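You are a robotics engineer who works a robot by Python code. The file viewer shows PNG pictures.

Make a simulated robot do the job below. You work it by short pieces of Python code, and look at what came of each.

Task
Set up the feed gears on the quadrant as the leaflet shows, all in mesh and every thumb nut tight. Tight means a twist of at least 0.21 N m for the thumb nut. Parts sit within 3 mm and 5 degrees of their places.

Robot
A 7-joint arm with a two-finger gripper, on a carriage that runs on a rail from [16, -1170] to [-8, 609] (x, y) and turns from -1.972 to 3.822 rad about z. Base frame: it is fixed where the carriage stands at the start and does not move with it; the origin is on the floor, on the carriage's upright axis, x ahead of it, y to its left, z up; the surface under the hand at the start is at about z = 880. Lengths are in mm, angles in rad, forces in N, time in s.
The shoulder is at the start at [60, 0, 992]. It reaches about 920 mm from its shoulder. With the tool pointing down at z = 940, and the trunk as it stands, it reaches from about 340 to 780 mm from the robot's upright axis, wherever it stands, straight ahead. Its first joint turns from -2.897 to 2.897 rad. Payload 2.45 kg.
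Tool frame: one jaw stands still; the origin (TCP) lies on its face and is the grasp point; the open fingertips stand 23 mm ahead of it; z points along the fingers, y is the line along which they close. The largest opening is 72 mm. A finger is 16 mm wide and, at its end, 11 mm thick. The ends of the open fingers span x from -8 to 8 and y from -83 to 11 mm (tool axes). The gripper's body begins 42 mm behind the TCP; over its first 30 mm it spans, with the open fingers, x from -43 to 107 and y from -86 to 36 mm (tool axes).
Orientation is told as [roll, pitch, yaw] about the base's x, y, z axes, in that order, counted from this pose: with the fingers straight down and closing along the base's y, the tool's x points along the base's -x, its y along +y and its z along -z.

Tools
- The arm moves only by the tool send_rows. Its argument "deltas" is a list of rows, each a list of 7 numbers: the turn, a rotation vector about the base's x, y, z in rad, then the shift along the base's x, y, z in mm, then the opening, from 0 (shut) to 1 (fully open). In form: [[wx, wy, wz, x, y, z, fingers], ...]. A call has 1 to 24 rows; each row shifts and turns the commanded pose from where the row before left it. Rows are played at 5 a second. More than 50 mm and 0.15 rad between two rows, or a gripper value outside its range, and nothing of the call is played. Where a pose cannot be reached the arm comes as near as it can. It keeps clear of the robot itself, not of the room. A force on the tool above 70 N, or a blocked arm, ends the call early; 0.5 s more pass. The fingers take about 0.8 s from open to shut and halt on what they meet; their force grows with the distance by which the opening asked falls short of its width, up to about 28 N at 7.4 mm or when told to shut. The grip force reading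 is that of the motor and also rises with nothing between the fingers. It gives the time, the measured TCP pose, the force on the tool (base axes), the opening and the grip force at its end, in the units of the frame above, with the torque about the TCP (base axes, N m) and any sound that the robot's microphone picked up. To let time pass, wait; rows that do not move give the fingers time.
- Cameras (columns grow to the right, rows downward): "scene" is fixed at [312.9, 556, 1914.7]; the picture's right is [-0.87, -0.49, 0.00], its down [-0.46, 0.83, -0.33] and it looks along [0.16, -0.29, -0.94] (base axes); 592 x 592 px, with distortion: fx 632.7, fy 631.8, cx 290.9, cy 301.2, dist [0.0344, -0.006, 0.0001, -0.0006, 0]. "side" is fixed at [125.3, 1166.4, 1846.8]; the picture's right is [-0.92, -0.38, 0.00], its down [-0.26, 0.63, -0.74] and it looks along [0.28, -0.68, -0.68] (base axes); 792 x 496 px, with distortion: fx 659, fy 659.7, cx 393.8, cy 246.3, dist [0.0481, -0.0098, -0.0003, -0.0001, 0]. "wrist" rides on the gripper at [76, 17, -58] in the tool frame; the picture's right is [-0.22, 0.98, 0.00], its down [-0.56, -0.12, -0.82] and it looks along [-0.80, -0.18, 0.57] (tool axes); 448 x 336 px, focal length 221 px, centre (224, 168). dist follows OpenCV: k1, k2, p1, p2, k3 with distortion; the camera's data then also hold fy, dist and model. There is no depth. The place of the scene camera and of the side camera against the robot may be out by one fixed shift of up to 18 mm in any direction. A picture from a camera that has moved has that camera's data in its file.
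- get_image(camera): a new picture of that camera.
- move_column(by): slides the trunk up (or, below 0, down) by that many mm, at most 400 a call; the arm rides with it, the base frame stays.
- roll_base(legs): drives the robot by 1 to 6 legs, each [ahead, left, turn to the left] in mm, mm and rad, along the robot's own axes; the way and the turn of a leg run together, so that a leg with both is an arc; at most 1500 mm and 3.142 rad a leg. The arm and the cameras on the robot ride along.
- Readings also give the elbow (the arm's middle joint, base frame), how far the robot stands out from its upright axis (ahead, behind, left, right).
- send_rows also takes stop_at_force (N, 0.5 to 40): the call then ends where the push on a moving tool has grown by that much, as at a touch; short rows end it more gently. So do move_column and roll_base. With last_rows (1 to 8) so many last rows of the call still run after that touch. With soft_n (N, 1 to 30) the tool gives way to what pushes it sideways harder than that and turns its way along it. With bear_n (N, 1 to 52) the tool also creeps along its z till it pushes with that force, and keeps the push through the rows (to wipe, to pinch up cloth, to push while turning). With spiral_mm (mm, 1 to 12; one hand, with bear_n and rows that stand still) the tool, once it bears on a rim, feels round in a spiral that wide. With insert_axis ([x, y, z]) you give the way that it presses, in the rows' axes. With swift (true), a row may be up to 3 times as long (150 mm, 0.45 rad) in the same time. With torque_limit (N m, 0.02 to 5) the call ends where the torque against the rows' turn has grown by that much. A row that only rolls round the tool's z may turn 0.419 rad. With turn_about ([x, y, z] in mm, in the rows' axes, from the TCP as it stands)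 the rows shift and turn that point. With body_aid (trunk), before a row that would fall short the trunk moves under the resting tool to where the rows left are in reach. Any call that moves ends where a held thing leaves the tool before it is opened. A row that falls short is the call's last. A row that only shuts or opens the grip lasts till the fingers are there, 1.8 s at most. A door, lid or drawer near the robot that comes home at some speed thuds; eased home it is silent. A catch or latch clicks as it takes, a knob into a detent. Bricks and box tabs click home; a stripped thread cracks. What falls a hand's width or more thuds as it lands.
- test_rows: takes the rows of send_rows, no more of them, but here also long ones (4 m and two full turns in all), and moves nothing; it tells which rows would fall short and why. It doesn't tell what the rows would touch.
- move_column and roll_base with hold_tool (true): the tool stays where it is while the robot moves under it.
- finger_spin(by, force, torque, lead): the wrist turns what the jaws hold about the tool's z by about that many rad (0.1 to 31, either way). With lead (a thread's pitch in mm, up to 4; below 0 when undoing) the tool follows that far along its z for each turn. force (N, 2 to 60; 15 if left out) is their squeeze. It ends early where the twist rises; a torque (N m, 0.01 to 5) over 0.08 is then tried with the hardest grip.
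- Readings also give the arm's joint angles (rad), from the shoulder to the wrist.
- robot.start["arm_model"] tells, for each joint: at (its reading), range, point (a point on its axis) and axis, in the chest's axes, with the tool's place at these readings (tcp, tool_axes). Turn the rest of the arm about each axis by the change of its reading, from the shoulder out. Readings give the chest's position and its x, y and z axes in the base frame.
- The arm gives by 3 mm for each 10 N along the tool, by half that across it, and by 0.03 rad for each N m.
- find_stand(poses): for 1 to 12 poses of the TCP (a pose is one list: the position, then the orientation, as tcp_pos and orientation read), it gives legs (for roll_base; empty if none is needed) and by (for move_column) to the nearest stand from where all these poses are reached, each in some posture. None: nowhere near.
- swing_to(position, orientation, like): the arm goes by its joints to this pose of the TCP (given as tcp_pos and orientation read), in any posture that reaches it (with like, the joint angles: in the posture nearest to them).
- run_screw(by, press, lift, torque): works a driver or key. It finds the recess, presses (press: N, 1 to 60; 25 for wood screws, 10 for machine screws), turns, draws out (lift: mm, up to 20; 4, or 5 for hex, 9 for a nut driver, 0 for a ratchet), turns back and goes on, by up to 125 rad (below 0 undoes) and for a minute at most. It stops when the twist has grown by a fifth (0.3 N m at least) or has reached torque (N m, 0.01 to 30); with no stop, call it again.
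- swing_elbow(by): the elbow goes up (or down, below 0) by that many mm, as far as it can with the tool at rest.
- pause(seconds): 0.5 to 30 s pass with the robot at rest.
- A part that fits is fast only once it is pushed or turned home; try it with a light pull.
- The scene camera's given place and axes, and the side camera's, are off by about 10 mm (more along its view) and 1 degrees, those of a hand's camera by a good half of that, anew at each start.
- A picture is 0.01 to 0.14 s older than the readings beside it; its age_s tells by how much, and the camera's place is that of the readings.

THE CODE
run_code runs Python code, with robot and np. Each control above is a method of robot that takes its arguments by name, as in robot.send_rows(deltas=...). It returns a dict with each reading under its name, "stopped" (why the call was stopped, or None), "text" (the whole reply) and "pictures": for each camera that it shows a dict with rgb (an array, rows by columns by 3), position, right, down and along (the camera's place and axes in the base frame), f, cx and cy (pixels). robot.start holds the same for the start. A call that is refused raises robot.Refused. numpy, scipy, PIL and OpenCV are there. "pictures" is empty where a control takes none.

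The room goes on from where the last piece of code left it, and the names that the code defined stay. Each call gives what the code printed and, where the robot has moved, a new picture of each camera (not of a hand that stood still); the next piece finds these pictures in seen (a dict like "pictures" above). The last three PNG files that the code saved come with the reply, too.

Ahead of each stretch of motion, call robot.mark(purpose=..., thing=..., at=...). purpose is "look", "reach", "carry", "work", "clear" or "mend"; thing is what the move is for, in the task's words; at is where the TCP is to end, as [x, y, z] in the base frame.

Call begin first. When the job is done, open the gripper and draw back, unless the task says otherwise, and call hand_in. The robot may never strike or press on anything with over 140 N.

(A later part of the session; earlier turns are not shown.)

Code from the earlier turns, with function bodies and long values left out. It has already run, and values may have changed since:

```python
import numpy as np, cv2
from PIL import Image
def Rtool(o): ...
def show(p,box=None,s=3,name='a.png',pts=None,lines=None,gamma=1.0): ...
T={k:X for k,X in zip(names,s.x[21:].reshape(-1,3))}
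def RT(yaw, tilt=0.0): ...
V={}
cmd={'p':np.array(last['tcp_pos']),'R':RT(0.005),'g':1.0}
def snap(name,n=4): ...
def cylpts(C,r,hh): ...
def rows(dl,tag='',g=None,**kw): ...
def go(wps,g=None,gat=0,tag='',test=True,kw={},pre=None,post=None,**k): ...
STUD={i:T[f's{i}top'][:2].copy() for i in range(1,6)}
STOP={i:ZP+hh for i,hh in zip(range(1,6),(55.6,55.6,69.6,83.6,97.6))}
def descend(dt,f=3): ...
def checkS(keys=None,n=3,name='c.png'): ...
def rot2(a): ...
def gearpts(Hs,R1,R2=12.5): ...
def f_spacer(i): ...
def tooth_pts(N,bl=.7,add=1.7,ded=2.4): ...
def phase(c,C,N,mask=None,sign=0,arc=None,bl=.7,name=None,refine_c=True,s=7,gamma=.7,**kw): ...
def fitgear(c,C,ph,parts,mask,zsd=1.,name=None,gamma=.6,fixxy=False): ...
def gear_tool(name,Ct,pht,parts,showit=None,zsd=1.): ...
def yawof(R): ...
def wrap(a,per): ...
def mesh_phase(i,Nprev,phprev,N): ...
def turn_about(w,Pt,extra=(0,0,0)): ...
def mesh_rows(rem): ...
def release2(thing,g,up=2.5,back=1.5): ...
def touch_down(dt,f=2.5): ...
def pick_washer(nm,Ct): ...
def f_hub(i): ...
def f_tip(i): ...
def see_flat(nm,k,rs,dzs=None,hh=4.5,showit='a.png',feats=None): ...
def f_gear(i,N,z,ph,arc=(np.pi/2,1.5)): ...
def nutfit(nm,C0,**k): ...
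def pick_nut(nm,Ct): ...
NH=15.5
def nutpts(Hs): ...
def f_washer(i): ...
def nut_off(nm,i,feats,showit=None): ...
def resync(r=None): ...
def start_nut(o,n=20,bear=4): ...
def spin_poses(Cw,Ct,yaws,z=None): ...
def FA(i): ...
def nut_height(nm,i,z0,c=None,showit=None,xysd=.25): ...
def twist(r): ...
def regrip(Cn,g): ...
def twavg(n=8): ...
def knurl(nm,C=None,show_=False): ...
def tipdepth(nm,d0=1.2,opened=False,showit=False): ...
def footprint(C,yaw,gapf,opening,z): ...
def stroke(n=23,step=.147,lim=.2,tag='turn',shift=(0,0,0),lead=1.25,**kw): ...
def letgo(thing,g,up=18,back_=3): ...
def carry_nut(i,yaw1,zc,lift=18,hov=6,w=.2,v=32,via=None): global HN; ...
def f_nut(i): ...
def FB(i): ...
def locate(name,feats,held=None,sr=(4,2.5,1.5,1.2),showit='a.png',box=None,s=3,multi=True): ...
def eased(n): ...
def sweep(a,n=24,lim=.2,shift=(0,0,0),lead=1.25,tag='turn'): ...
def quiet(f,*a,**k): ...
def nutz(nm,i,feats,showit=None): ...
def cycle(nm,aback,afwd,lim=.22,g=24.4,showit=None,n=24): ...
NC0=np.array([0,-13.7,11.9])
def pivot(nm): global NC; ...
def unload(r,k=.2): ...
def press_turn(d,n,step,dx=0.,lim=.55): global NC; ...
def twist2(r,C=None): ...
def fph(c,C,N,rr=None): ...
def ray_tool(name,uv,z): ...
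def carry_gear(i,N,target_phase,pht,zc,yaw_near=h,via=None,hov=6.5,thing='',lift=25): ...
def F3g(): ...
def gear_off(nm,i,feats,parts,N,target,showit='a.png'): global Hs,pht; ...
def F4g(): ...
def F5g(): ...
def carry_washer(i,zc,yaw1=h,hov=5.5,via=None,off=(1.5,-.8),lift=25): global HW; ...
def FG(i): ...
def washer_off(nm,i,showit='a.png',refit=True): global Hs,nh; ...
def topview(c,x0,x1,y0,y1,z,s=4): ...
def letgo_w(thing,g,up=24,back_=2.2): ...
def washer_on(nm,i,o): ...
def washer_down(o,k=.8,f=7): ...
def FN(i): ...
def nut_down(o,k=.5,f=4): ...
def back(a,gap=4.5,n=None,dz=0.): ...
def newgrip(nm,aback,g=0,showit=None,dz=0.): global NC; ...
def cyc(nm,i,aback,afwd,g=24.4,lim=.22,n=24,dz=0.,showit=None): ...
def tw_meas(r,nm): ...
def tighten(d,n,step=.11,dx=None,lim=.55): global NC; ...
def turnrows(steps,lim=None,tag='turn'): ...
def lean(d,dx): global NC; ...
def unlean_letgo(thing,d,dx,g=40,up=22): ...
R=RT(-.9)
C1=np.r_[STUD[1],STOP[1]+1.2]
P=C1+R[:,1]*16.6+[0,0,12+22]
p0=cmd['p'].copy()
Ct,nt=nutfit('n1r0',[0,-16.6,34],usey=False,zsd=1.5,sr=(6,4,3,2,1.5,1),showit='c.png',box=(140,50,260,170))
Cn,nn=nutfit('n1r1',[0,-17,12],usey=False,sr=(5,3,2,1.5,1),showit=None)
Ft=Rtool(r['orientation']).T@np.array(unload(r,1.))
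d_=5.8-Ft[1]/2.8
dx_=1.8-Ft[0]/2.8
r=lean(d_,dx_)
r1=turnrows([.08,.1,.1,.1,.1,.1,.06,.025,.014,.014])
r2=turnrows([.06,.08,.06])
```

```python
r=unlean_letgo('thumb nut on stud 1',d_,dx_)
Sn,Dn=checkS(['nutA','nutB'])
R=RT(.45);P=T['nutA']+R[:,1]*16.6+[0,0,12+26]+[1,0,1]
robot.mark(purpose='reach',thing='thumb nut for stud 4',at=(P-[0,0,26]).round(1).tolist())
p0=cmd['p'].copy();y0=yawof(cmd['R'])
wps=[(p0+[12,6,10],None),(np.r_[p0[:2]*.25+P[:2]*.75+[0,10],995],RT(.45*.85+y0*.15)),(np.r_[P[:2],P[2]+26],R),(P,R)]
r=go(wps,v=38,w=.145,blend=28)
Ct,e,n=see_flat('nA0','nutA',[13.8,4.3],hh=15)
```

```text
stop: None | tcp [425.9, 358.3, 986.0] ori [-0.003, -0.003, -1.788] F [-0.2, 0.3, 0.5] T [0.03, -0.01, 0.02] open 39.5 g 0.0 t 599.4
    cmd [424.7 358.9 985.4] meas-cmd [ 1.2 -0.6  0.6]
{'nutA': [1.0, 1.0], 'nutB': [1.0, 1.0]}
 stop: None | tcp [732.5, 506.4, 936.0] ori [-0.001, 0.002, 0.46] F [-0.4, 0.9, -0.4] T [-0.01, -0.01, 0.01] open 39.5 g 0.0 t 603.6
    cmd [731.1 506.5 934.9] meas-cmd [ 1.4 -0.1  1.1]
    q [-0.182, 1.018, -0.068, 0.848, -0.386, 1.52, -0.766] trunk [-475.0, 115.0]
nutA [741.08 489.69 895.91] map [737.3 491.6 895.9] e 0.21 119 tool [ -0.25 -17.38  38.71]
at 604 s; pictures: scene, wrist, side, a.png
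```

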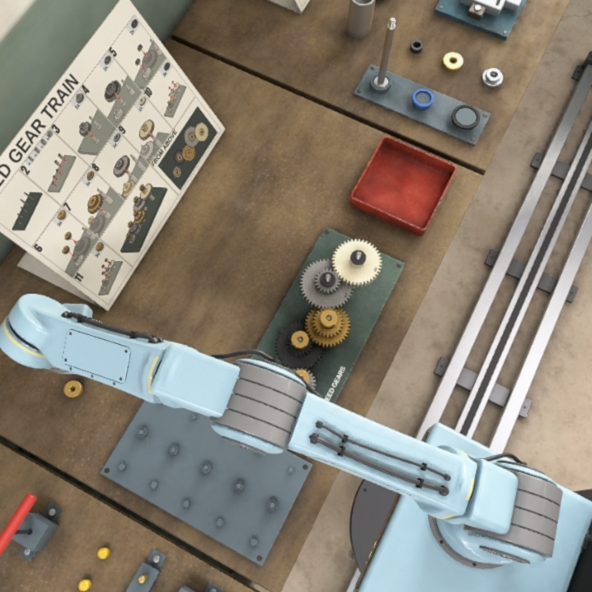

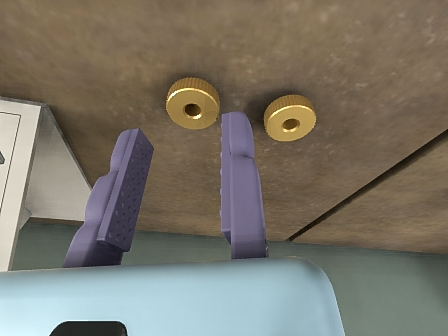

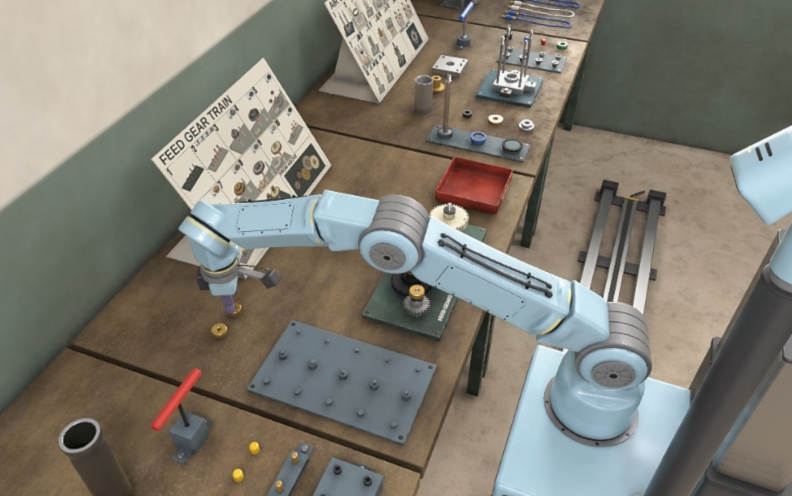

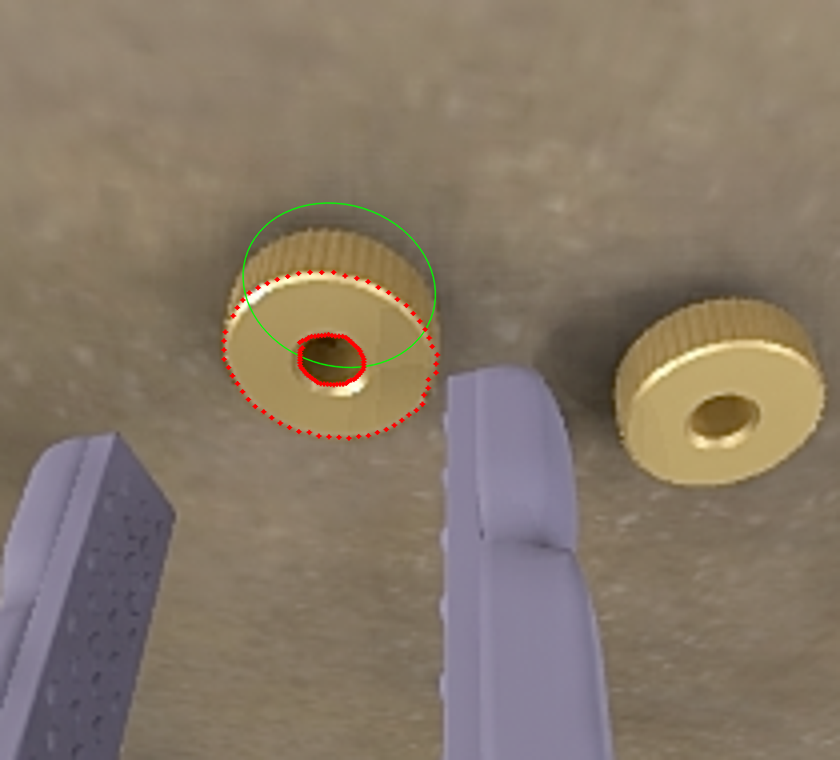

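```python
Hs,nh=pick_nut('nA',Ct+[0,.4,0])
assert abs(Hs[0])<1.8
wps=carry_nut(4,2.12,1004,hov=7,via=None)
for p,R in wps: print(p.round(1),round(yawof(R),2))
r=go(wps,w=.14,v=36,blend=24)
snap('n4h'); Hs2,nh=nutfit('n4h',Hs,zsd=.3,showit='b.png'); Hs=(Hs+Hs2)/2; HN=nutpts(Hs)
c,tp,tR=locate('n4h',FN(4),held=HN,showit='a.png')
o=(tp+tR@(Hs+NH*nh))-np.r_[STUD[4],STOP[4]];print(o.round(2))
```

```text
stop: None | tcp [733.0, 507.2, 908.1] ori [-0.002, 0.002, 0.457] F [0.9, 0.3, 0.6] T [0.0, 0.02, 0.02] open 39.5 g 0.1 t 605.3
    cmd [731.4 506.2 908.2] meas-cmd [ 1.6  1.  -0.1]
in hand [ -0.39 -18.27  13.19] [-0.003 -0.     1.   ] dr [0.08 0.08] med 0.21 115
 stop: None | tcp [734.2, 503.5, 909.3] ori [-0.002, 0.002, 0.457] F [-0.1, -0.5, 0.9] T [0.04, -0.02, 0.03] open 26.9 g 27.9 t 606.0
    ['mean force: [-0.11, -0.4, 0.03]']
    cmd [733.1 502.6 908.2] meas-cmd [1.1 0.9 1.1]
in hand [ -0.58 -13.63  13.39] [-0.003 -0.     1.   ] dr [0.09 0.08] med 0.22 96
[733.1 502.6 926.2] 0.45
[ 684.7  454.9 1032.9] 0.88
[ 434.7  190.6 1033.6] 2.12
[ 434.7  190.6 1013.6] 2.12
 stop: None | tcp [434.1, 192.7, 1015.6] ori [-0.005, 0.003, 2.123] F [-0.4, 0.0, -0.2] T [-0.02, 0.03, -0.03] open 26.9 g 27.9 t 609.8
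    cmd [ 434.7  190.6 1013.6] meas-cmd [-0.6  2.1  2. ]
    q [0.665, 0.295, 0.202, 1.958, -0.351, 1.042, -2.82] trunk [-475.0, 115.0]
in hand [ -1.04 -13.49  13.45] [-0.007 -0.     1.   ] dr [0.08 0.42] med 0.35 74
n4h tool [ 432.95  193.8  1013.59] sd [0.16 0.13 0.14] vis-read [-1.15  1.1  -2.01] vis-cmd [-1.79  3.17  0.02] rot [ 0.0003 -0.0035  0.0022] n 286 med 0.2
[-1.63  3.05  7.03]
at 610 s; pictures: scene, wrist, side, c.png, b.png, a.png
```

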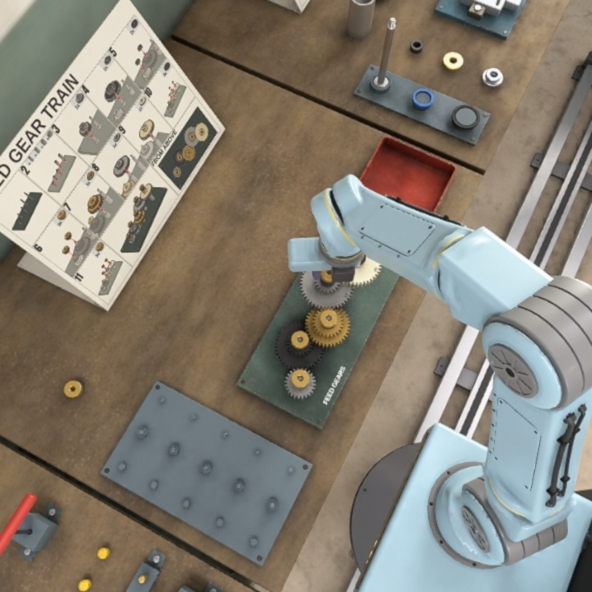

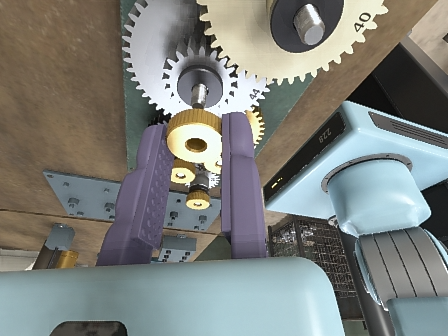

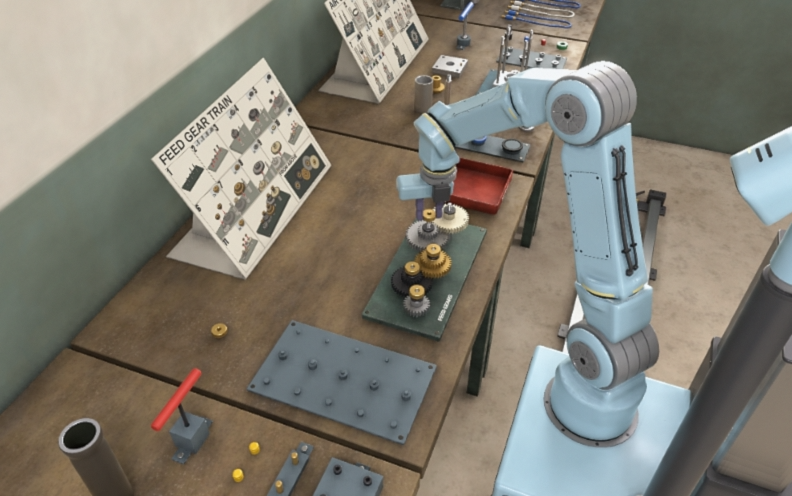

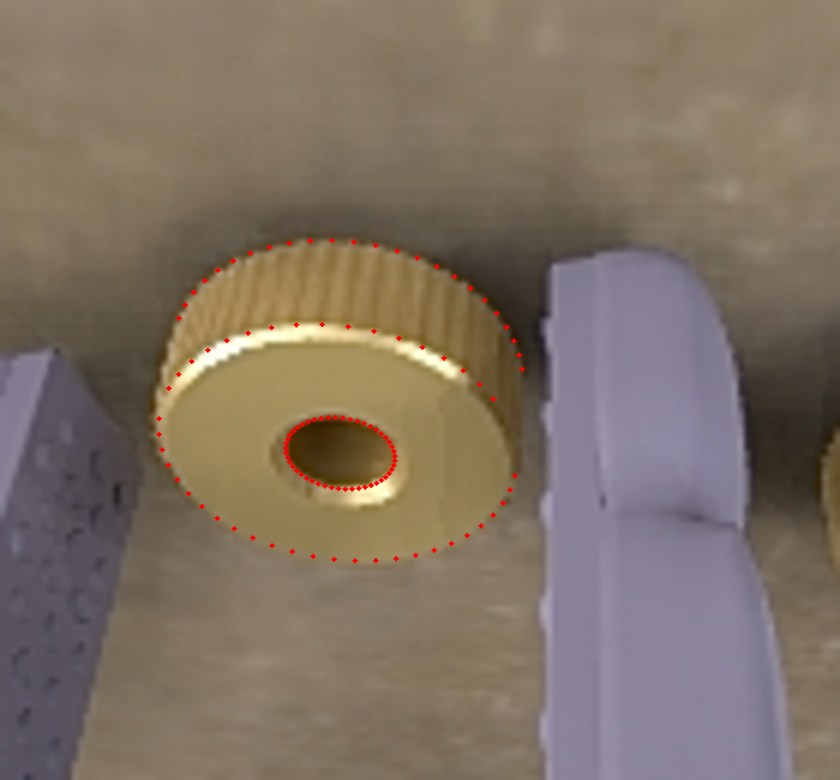

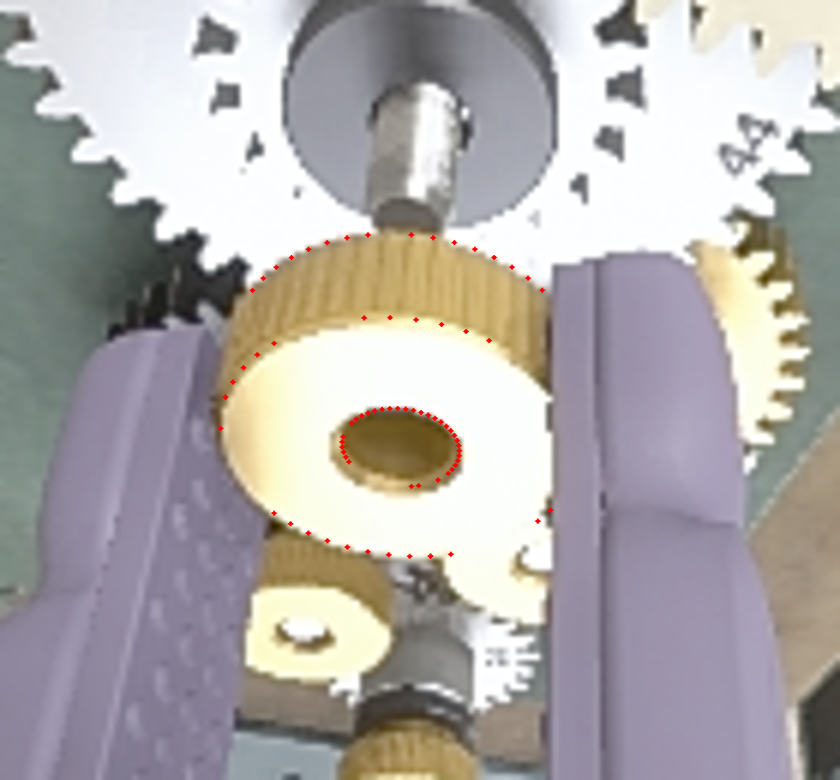

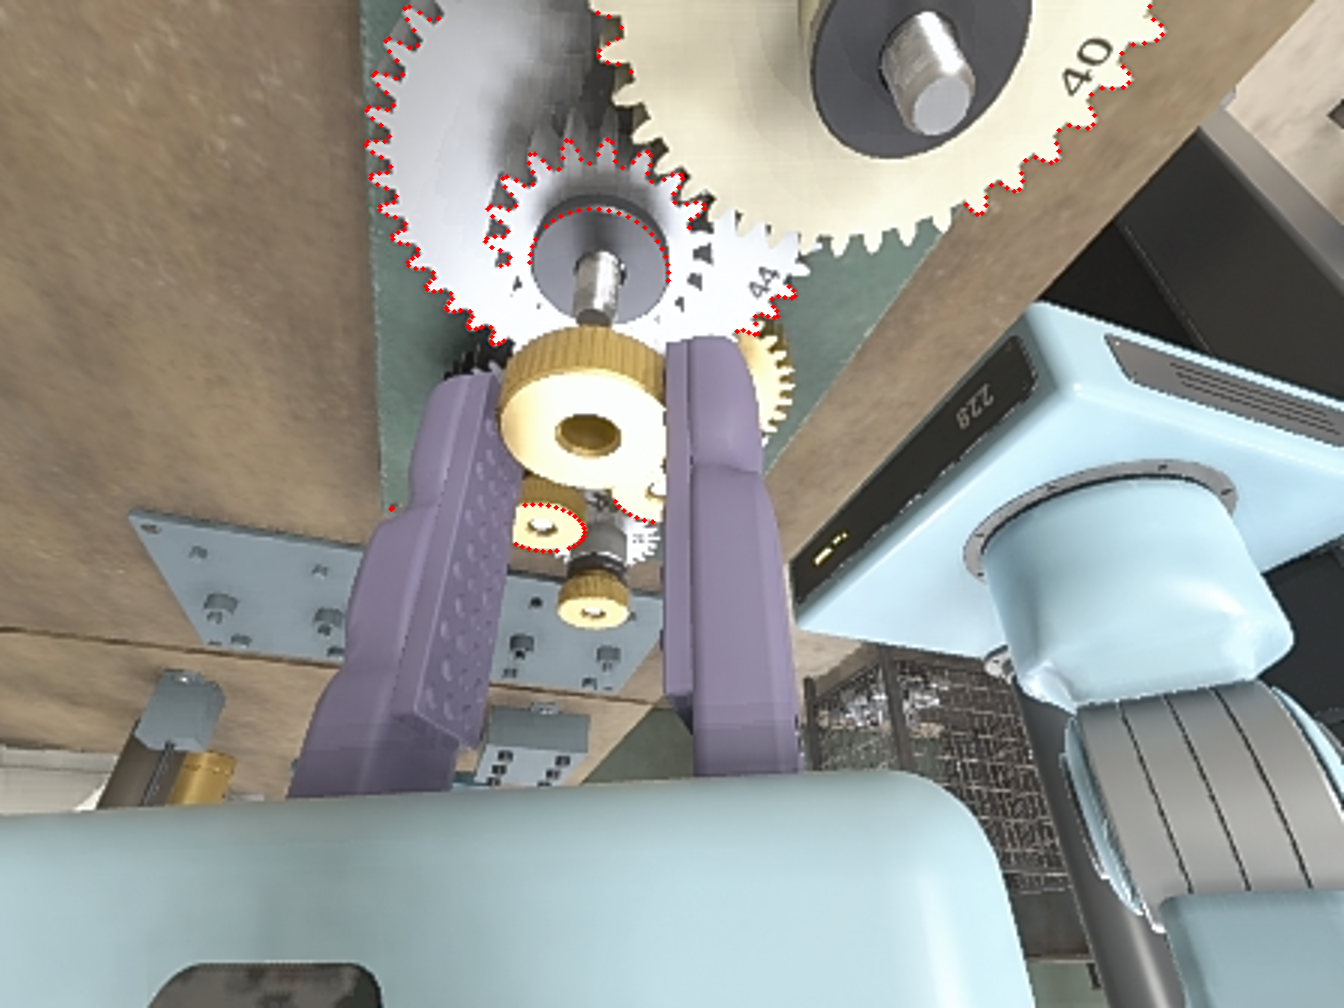

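```python
Hs=np.array([-.58,-13.63,13.39]);nh=np.array([-.003,0,1.]);o=(tp+tR@(Hs+NH*nh))-np.r_[STUD[4],STOP[4]];print(o.round(2))
r=rows([(-o[0]*.6,-o[1]*.7,-(o[2]-1.5)*.5),(0,0,-(o[2]-1.5)*.5)],stop_at_force=4)
o=nut_off('n4a',4,FN(4))
```

```text
[-1.42  2.84  7.06]
 stop: None | tcp [437.0, 190.1, 1009.3] ori [-0.005, 0.003, 2.121] F [-0.1, -0.8, 0.0] T [0.0, 0.03, -0.01] open 26.9 g 28.1 t 610.7
    cmd [ 435.6  188.6 1008. ] meas-cmd [1.4 1.5 1.3]
n4a tool [ 434.63  191.14 1007.86] sd [0.15 0.12 0.13] vis-read [-2.37  1.04 -1.44] vis-cmd [-0.97  2.5  -0.15] rot [ 0.0017 -0.0027  0.0009] n 305 med 0.19
nut off [0.24 0.21 1.33]
at 611 s; pictures: scene, wrist, side
```

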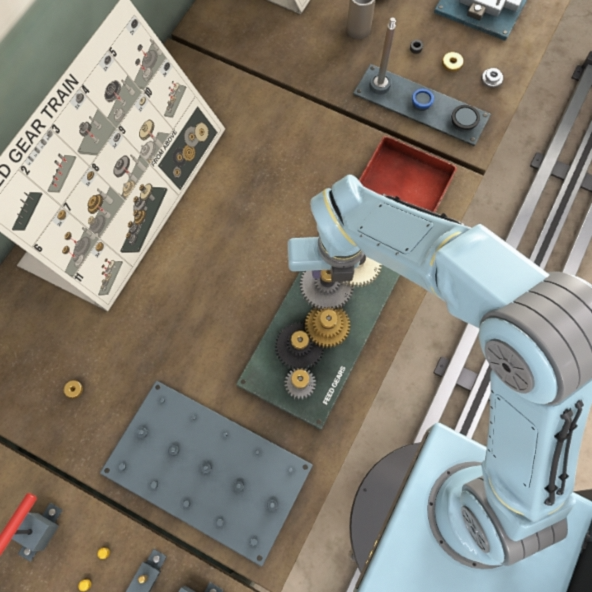

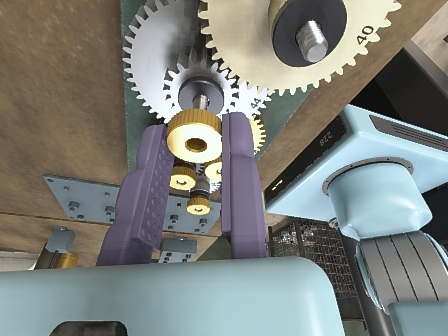

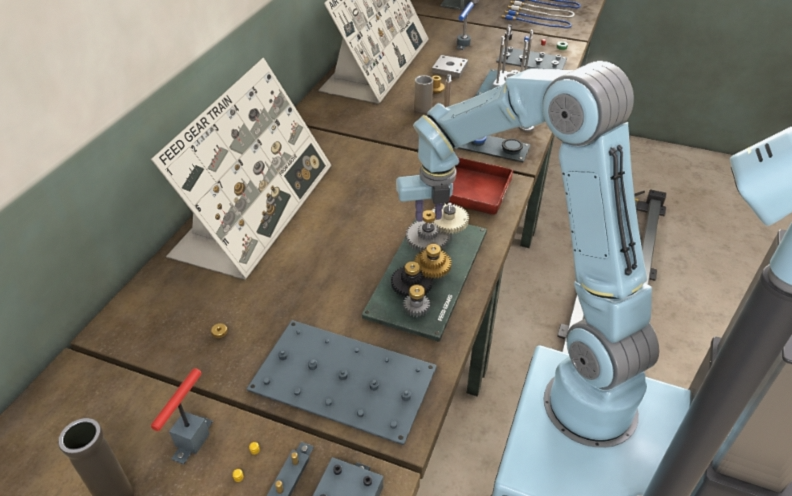

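```python
r=nut_down(o,k=0)
o=nut_off('n4b',4,FN(4))
assert o[2]<-8 and np.linalg.norm(o[:2])<.9
robot.mark(purpose='work',thing='thumb nut on stud 4',at=(np.r_[STUD[4],STOP[4]-10+NH]-RT(-3.9)@Hs).round(1).tolist())
NC=np.array([Hs[0],-13.6,Hs[2]])
r,a=sweep(6.0,lim=.22,shift=(0,0,-1.2))
o=nutz('n4s0',4,FN(4))
```

```text
stop: stopped in row 9: the force on the tool changed by as much as was asked; the commanded pose now lies on the ro | tcp [434.7, 191.1, 998.1] ori [-0.005, 0.001, 2.121] F [0.6, 0.5, -0.5] T [-0.01, 0.02, 0.01] open 26.9 g 27.7 t 613.0
    cmd [435.6 188.6 998.1] meas-cmd [-0.9  2.5  0. ]
n4b tool [434.63 190.97 997.  ] sd [0.14 0.1  0.12] vis-read [-0.07 -0.13 -1.1 ] vis-cmd [-0.97  2.33 -1.1 ] rot [ 0.0032 -0.0032  0.0007] n 315 med 0.21
nut off [ 0.26  0.09 -9.51]
turn stop: None | tcp [438.9, 187.2, 996.9] ori [-0.006, -0.003, 2.411] F [-1.4, 4.2, 2.2] T [0.04, -0.04, 0.07] open 26.9 g 28.2 t 618.0
    turned 6.0 twist 0.019 q7 2.304 elbow [307.5, 461.1, 1304.2] meas-cmd [0.7 1.4 1.2]
n4s0 in hand [ -0.54 -13.54  13.35] nut bottom vs tip [  0.14  -0.21 -10.64]
at 618 s; pictures: scene, wrist, side
```

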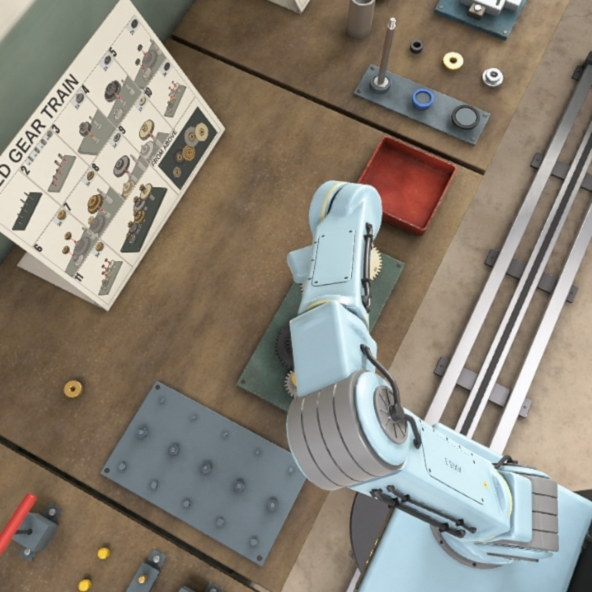

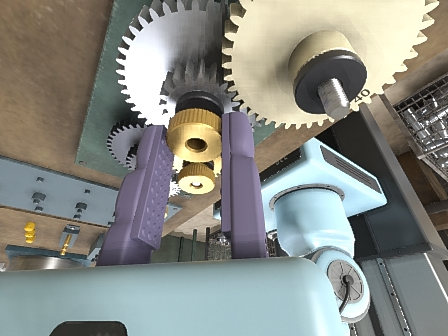

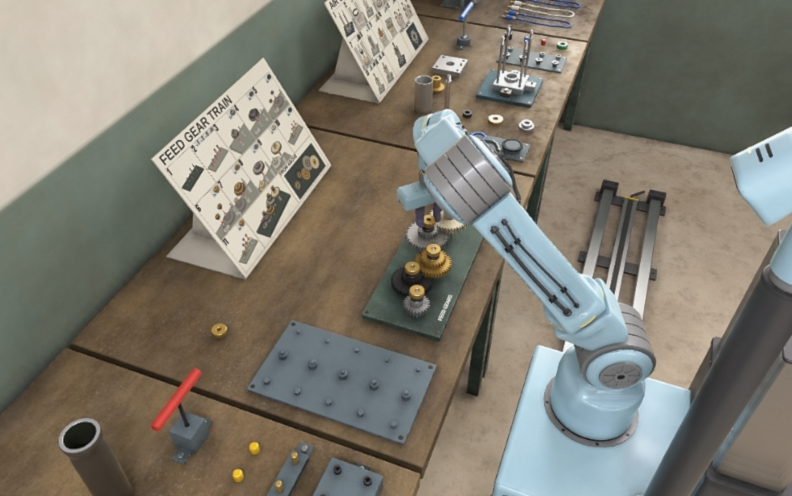

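```python
r,o=cyc('n4b1',4,5.95,5.65,dz=-1.2)
assert not r['stopped'] and o[2]<-11.2
r,o=cyc('n4b2',4,5.65,5.65)
assert not r['stopped'] and o[2]<-12.2
r,o=cyc('n4b3',4,5.65,5.65); print(tipdepth('n4b3s',2.)[0])
```

```text
back stop: None | tcp [431.5, 188.0, 992.9] ori [0.002, -0.003, 2.077] F [0.3, -0.5, 0.7] T [-0.02, -0.02, 0.02] open 36.9 g 0.1 t 623.9
    cmd [430.8 187.5 994.5] meas-cmd [ 0.7  0.5 -1.6]
    q [0.702, 0.332, 0.237, 1.988, -0.363, 0.976, -2.735] elbow [189.6, 291.6, 1366.3]
in hand [  2.63 -16.7   12.13] [-0.003 -0.     1.   ] dr [0.18 0.25] med 0.45 52
grip stop: None | tcp [435.1, 190.2, 992.2] ori [0.002, -0.003, 2.075] F [0.3, 0.3, 0.7] T [0.0, -0.01, 0.0] open 27.4 g 10.5 t 624.8
    ['mean force: [0.96, 0.61, 0.38]']
    cmd [434.3 187.3 994.4] meas-cmd [ 0.8  2.9 -2.2]
in hand [  2.45 -13.8   12.4 ] [-0.003 -0.     1.   ] dr [0.12 0.29] med 0.52 50
turn stop: stopped in row 19: the held thing left the tool; the commanded pose is now the measured one | tcp [454.9, 185.2, 991.7] ori [-0.007, -0.005, -2.281] F [-1.7, 2.6, 0.4] T [0.01, 0.03, -0.01] open 27.4 g 10.9 t 629.2
    turned 4.35 twist -0.005 q7 1.121 elbow [266.3, 388.4, 1341.3] meas-cmd [0. 0. 0.]
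n4b1s in hand [  3.45 -14.08  10.33] nut bottom vs tip [ -0.39  -0.66 -11.98]
Traceback (most recent call last):
  File "code176", line 3, in <module>
    assert not r['stopped'] and o[2]<-11.2
           ^^^^^^^^^^^^^^^^^^^^^^^^^^^^^^^
AssertionError
at 629 s; pictures: scene, wrist, side
```

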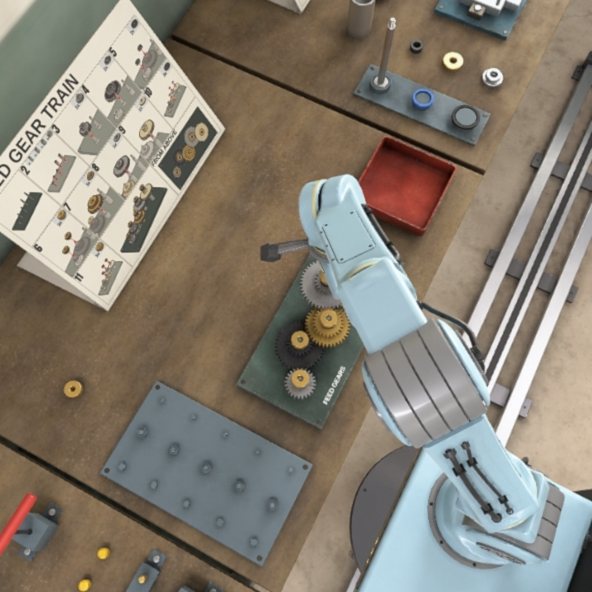

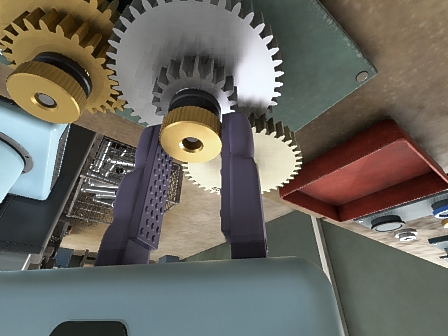

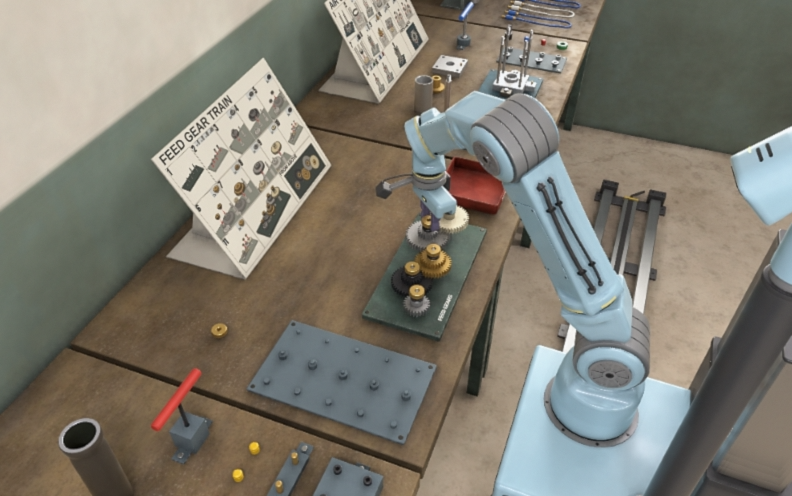

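```python
def stud_in_tool(nm,i,zb,showit=None,C0=(0,-16,12)):
    keep=cmd['R'].copy(); cmd['R']=V[nm]['cR']; F=FN(i); cmd['R']=keep
    C0=np.array(C0,float); c,tp,tR=quiet(locate,nm,F,held=np.r_[cylpts(C0,18,10),cylpts(C0,10,NH)],showit=showit)
    return tR.T@(np.r_[STUD[i],STOP[i]+zb+NH]-tp)
for nm,zb in(('n4s0',-10.7),('n4b1',-10.7),('n4b1g',-10.7),('n4b1s',-11.55)): print(nm,stud_in_tool(nm,4,zb).round(2))
ims=[show(V[nm],box=(140,85,250,185),s=5,name=None,gamma=.9) for nm in('n4b1','n4b1g','n4b1s')];Image.fromarray(np.hstack(ims)).save('a.png')
Cn,nn=nutfit('n4b1s',[3,-14,10.5],showit='b.png')
```

```text
n4s0 [ -0.78 -13.6   13.41]
n4b1 [ -1.53 -17.63   8.59]
n4b1g [ -2.22 -13.7    9.05]
n4b1s [  4.2  -14.23   9.9 ]
in hand [  3.78 -13.99   9.99] [-0.001  0.     1.   ] dr [0.06 0.09] med 0.26 100
at 629 s; pictures: a.png, b.png
```

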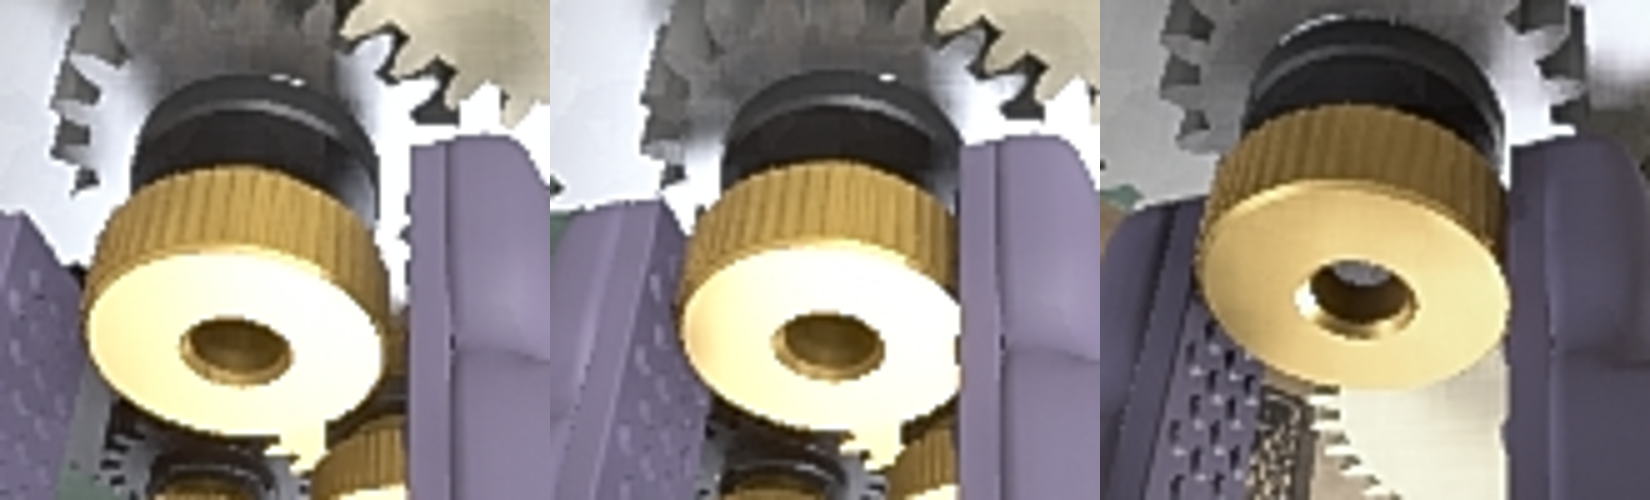

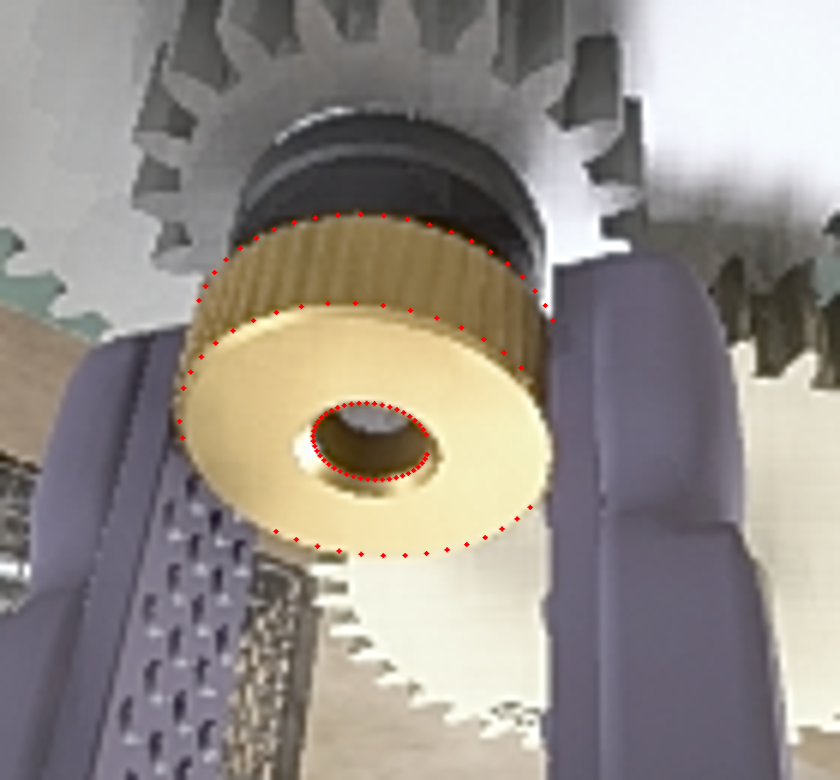

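```python
def nut_in_tool(nm,i,zb,opened):
    C=stud_in_tool(nm,i,zb,C0=(0,-18.3 if opened else -14,11.5))
    C2,_=quiet(nutfit,nm,C,usey=not opened,sr=(2,1.5,1),showit=None)
    ok=np.linalg.norm(C2-C)<1.2; print('   ',nm,'by gears',C.round(2),'by nut',C2.round(2),'ok' if ok else 'GEARS ONLY')
    return (C+C2)/2 if ok else C
def newgrip(nm,i,zb,aback,g=0,dz=0.,press=0.):
    global NC
    r=back(aback,dz=dz); NC=NC0.copy()
    snap(nm); Cn=nut_in_tool(nm,i,zb,True)
    assert abs(Cn[0])<4 and -21.8<Cn[1]<-14.8 and 8<Cn[2]<15.5,Cn
    d=cmd['R']@[Cn[0]*.7,Cn[1]-NC[1]-press,(Cn[2]-NC[2])*.6]
    R_=[[0,0,0,*d,32/72]]+([[0,0,0,0,0,0,32/72]] if press else [])+[[0,0,0,0,0,0,g/72]]*2
    r=rows(R_,tag='grip'); assert 25.5<r['opening']<29
    snap(nm+'g'); NC=nut_in_tool(nm+'g',i,zb,False); return r
def cyc(nm,i,zb,aback,afwd,g=24.4,lim=.22,n=24,dz=0.):
    r=newgrip(nm,i,zb,aback,g=g,dz=dz)
    r,a=sweep(afwd,n=n,lim=lim,shift=unload(r))
    zb=zb-a*.199; snap(nm+'s'); global NC
    C=stud_in_tool(nm+'s',i,zb,C0=NC); C2,_=quiet(nutfit,nm+'s',C,sr=(3,2,1.5,1),showit=None)
    print('    end: by gears',C.round(2),'by nut',C2.round(2),'expected bottom',round(zb,2),'seen',round(zb-(C2[2]-C[2]),2))
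    NC=C; return r,zb
NC=np.array([4.0,-14.1,9.95])
r,zb=cyc('n4b2',4,-11.55,4.3,5.6,dz=2.6)
```

```text
back stop: None | tcp [431.5, 188.8, 994.1] ori [-0.009, -0.003, 2.02] F [-0.2, 0.2, -1.0] T [0.02, -0.01, 0.0] open 37.2 g 0.1 t 634.3
    cmd [430.2 189.4 994.3] meas-cmd [ 1.3 -0.6 -0.2]
    q [0.7, 0.325, 0.229, 1.995, -0.344, 0.969, -2.695] elbow [187.0, 296.2, 1366.4]
    n4b2 by gears [ -1.16 -19.07  11.24] by nut [ -1.29 -19.47  11.56] ok
grip stop: None | tcp [435.2, 193.2, 994.5] ori [-0.009, -0.004, 2.02] F [0.7, 0.0, 0.0] T [0.01, 0.02, 0.01] open 26.9 g 10.9 t 635.6
    ['mean force: [1.1, 0.46, -0.01]']
    cmd [434.8 192.6 994.6] meas-cmd [ 0.4  0.6 -0.1]
    n4b2g by gears [  0.98 -13.66  11.61] by nut [  1.18 -13.66  11.4 ] ok
turn stop: None | tcp [440.8, 184.5, 993.5] ori [-0.008, -0.01, 2.704] F [-6.3, 2.4, 0.0] T [0.03, 0.09, 0.09] open 26.9 g 10.0 t 641.2
    turned 5.6 twist -0.002 q7 2.108 elbow [296.1, 440.8, 1316.0] meas-cmd [-0.3 -1.2  0. ]
    end: by gears [  0.99 -13.86  12.29] by nut [  0.97 -13.7   12.48] expected bottom -12.66 seen -12.85
at 641 s; pictures: scene, wrist, side
```

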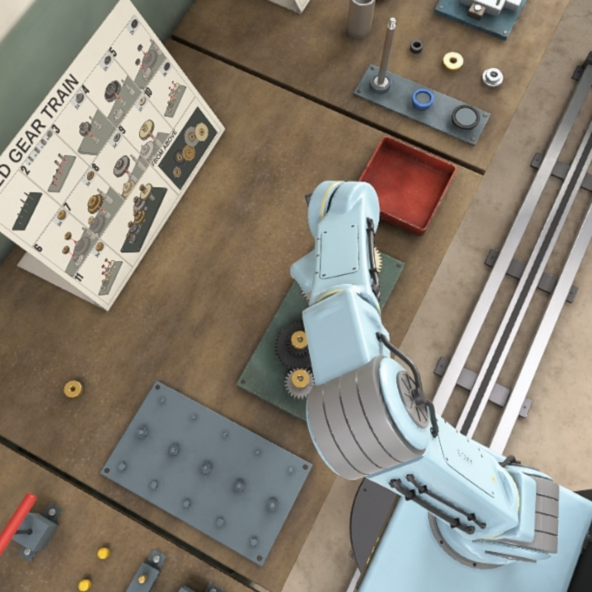

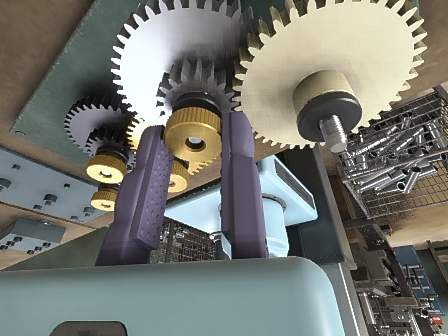

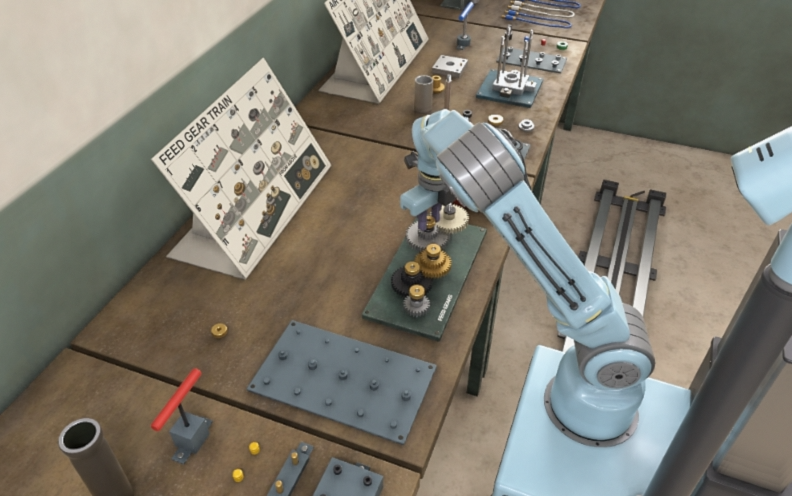

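```python
r,zb=cyc('n4b3',4,-12.75,5.65,5.8,dz=.6); print(tipdepth('n4b3s',2.)[0])
```

```text
back stop: None | tcp [433.1, 188.4, 995.6] ori [-0.01, -0.005, 2.07] F [1.1, -0.4, 0.1] T [-0.02, 0.03, -0.02] open 37.2 g 0.0 t 647.1
    cmd [431.8 189.1 994. ] meas-cmd [ 1.3 -0.7  1.6]
    q [0.716, 0.33, 0.25, 1.981, -0.354, 0.981, -2.744] elbow [191.0, 293.0, 1362.5]
    n4b3 by gears [ -2.37 -17.33  14.15] by nut [ -2.57 -17.61  14.39] ok
grip stop: None | tcp [433.7, 190.4, 995.4] ori [-0.01, -0.005, 2.07] F [0.0, -0.8, 0.4] T [-0.05, -0.05, 0.02] open 27.3 g 11.0 t 648.1
    ['mean force: [-0.27, -1.13, 0.48]']
    cmd [434.3 192.5 992.7] meas-cmd [-0.6 -2.1  2.7]
    n4b3g by gears [  0.02 -13.64  12.93] by nut [ -0.13 -13.83  13.19] ok
turn stop: None | tcp [439.5, 185.3, 992.2] ori [-0.008, -0.005, 2.55] F [-0.5, -1.4, 5.7] T [0.06, -0.11, 0.03] open 27.3 g 10.9 t 653.8
    turned 5.8 twist 0.035 q7 2.227 elbow [301.7, 447.1, 1314.0] meas-cmd [ 0.8 -2.1  0.7]
    end: by gears [ -0.55 -13.75  12.21] by nut [ -0.71 -13.79  12.35] expected bottom -13.9 seen -14.04
[2.07506411 2.98616686]
at 654 s; pictures: scene, wrist, side
```

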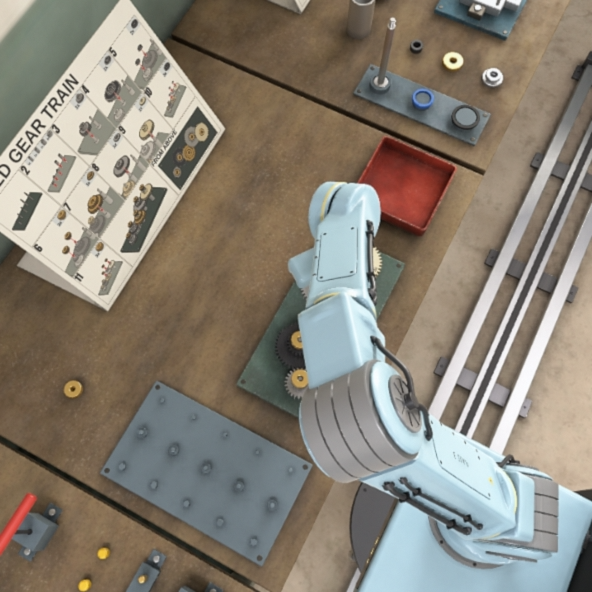

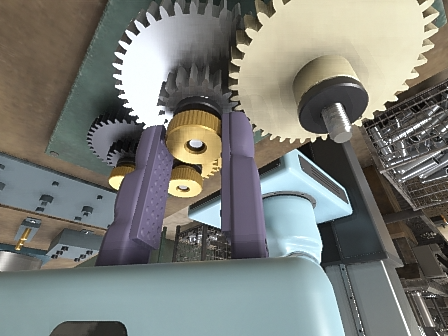

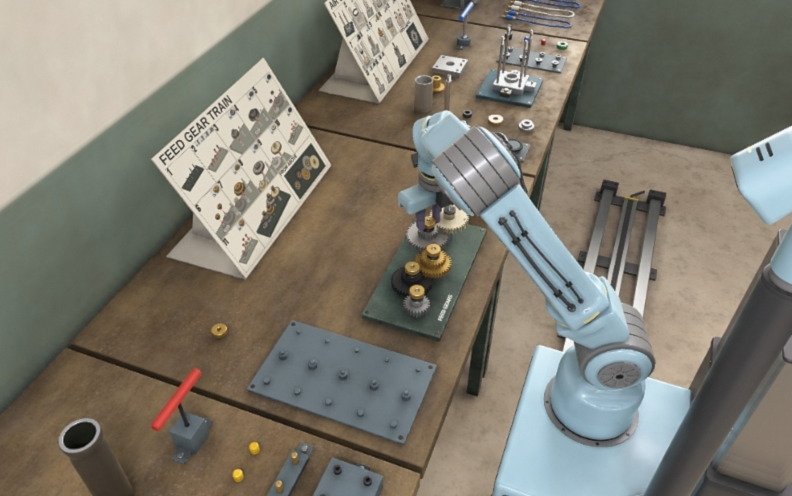

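```python
r=newgrip('n4b4',4,-13.95,5.75,g=0,dz=-.5,press=4.5)
print(Rtool(r['orientation']).T@np.array(unload(r,1.)))
r,a=sweep(4.6,n=22,lim=.21,shift=unload(r,.33))
snap('n4b4s'); print(tipdepth('n4b4s',1.5)[0])
```

```text
back stop: None | tcp [430.3, 190.1, 989.8] ori [-0.005, -0.002, 2.026] F [-0.3, -0.4, -0.4] T [-0.02, 0.03, -0.01] open 37.2 g 0.0 t 659.7
    cmd [429.4 191.2 991. ] meas-cmd [ 0.9 -1.1 -1.2]
    q [0.717, 0.33, 0.253, 2.0, -0.358, 0.958, -2.679] elbow [187.8, 292.9, 1363.9]
    n4b4 by gears [ -0.1  -18.28  10.19] by nut [ -0.17 -18.55  10.33] ok
grip stop: None | tcp [433.5, 190.7, 991.5] ori [-0.005, -0.004, 2.02] F [-12.0, -5.1, 0.8] T [-0.09, 0.14, 0.04] open 26.6 g 27.5 t 660.8
    ['mean force: [-11.23, -5.78, 0.17]']
    cmd [437.6 195.3 992. ] meas-cmd [-4.1 -4.6 -0.5]
    n4b4g by gears [ -1.06 -13.37  11.3 ] by nut [ -1.15 -13.48  11.42] ok
[ 0.32997308 12.62569856 -0.06444893]
turn stop: stopped in row 16: the torque grew by the amount asked; the commanded pose is now the measured one | tcp [459.4, 204.0, 990.7] ori [-0.003, -0.017, -1.161] F [0.5, -4.1, -0.2] T [-0.05, -0.03, -0.01] open 26.6 g 27.7 t 665.3
    turned 3.18 twist -0.062 q7 0.276 elbow [234.9, 359.8, 1357.2] meas-cmd [0. 0. 0.]
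[0.48829507 3.22366814]
at 665 s; pictures: scene, wrist, side
```

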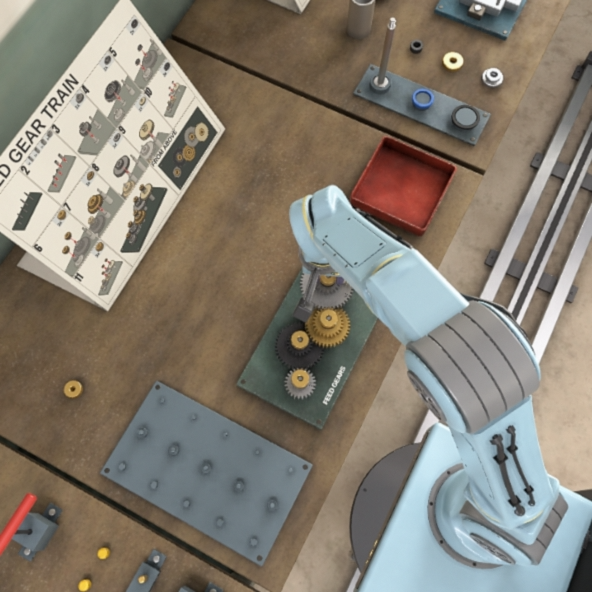

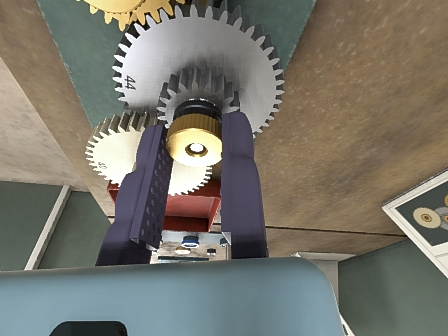

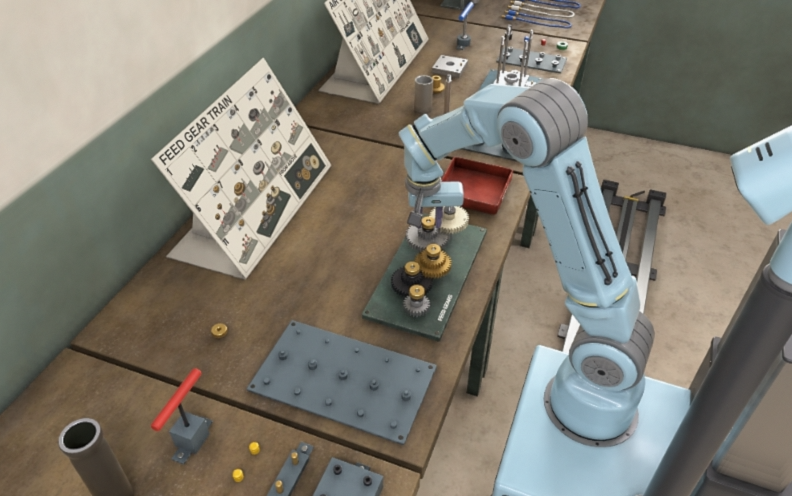

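```python
NC=nut_in_tool('n4b4s',4,-14.45,False)
r1=turnrows([.08]+[.11]*8+[.08,.04]); tw_meas(r1,'n4t1')
r2=turnrows([.06,.08,.05]); tw_meas(r2,'n4t2')
```

```text
n4b4s by gears [ -1.36 -13.59  11.47] by nut [ -1.63 -13.54  11.03] ok
turn stop: None | tcp [459.5, 190.4, 990.0] ori [0.002, -0.014, -2.229] F [1.8, -0.2, -0.3] T [-0.03, -0.04, 0.21] open 26.6 g 28.0 t 667.7
    extra time 0.2 yaw lag 0.0121
    in hand [ -1.62 -13.53  11.13] F tool [0.9 1.5 0.3] twist 0.22 tip depth [1.41 3.  ]
turn stop: None | tcp [457.2, 188.3, 991.2] ori [-0.006, -0.013, -2.418] F [-0.9, 0.8, 0.1] T [-0.03, -0.03, 0.27] open 26.6 g 28.4 t 668.5
    extra time 0.2 yaw lag 0.0131
    in hand [ -2.26 -13.57  11.49] F tool [-0.1 -1.2 -0.1] twist 0.271 tip depth [-0.31  3.22]
at 668 s; pictures: scene, wrist, side
```

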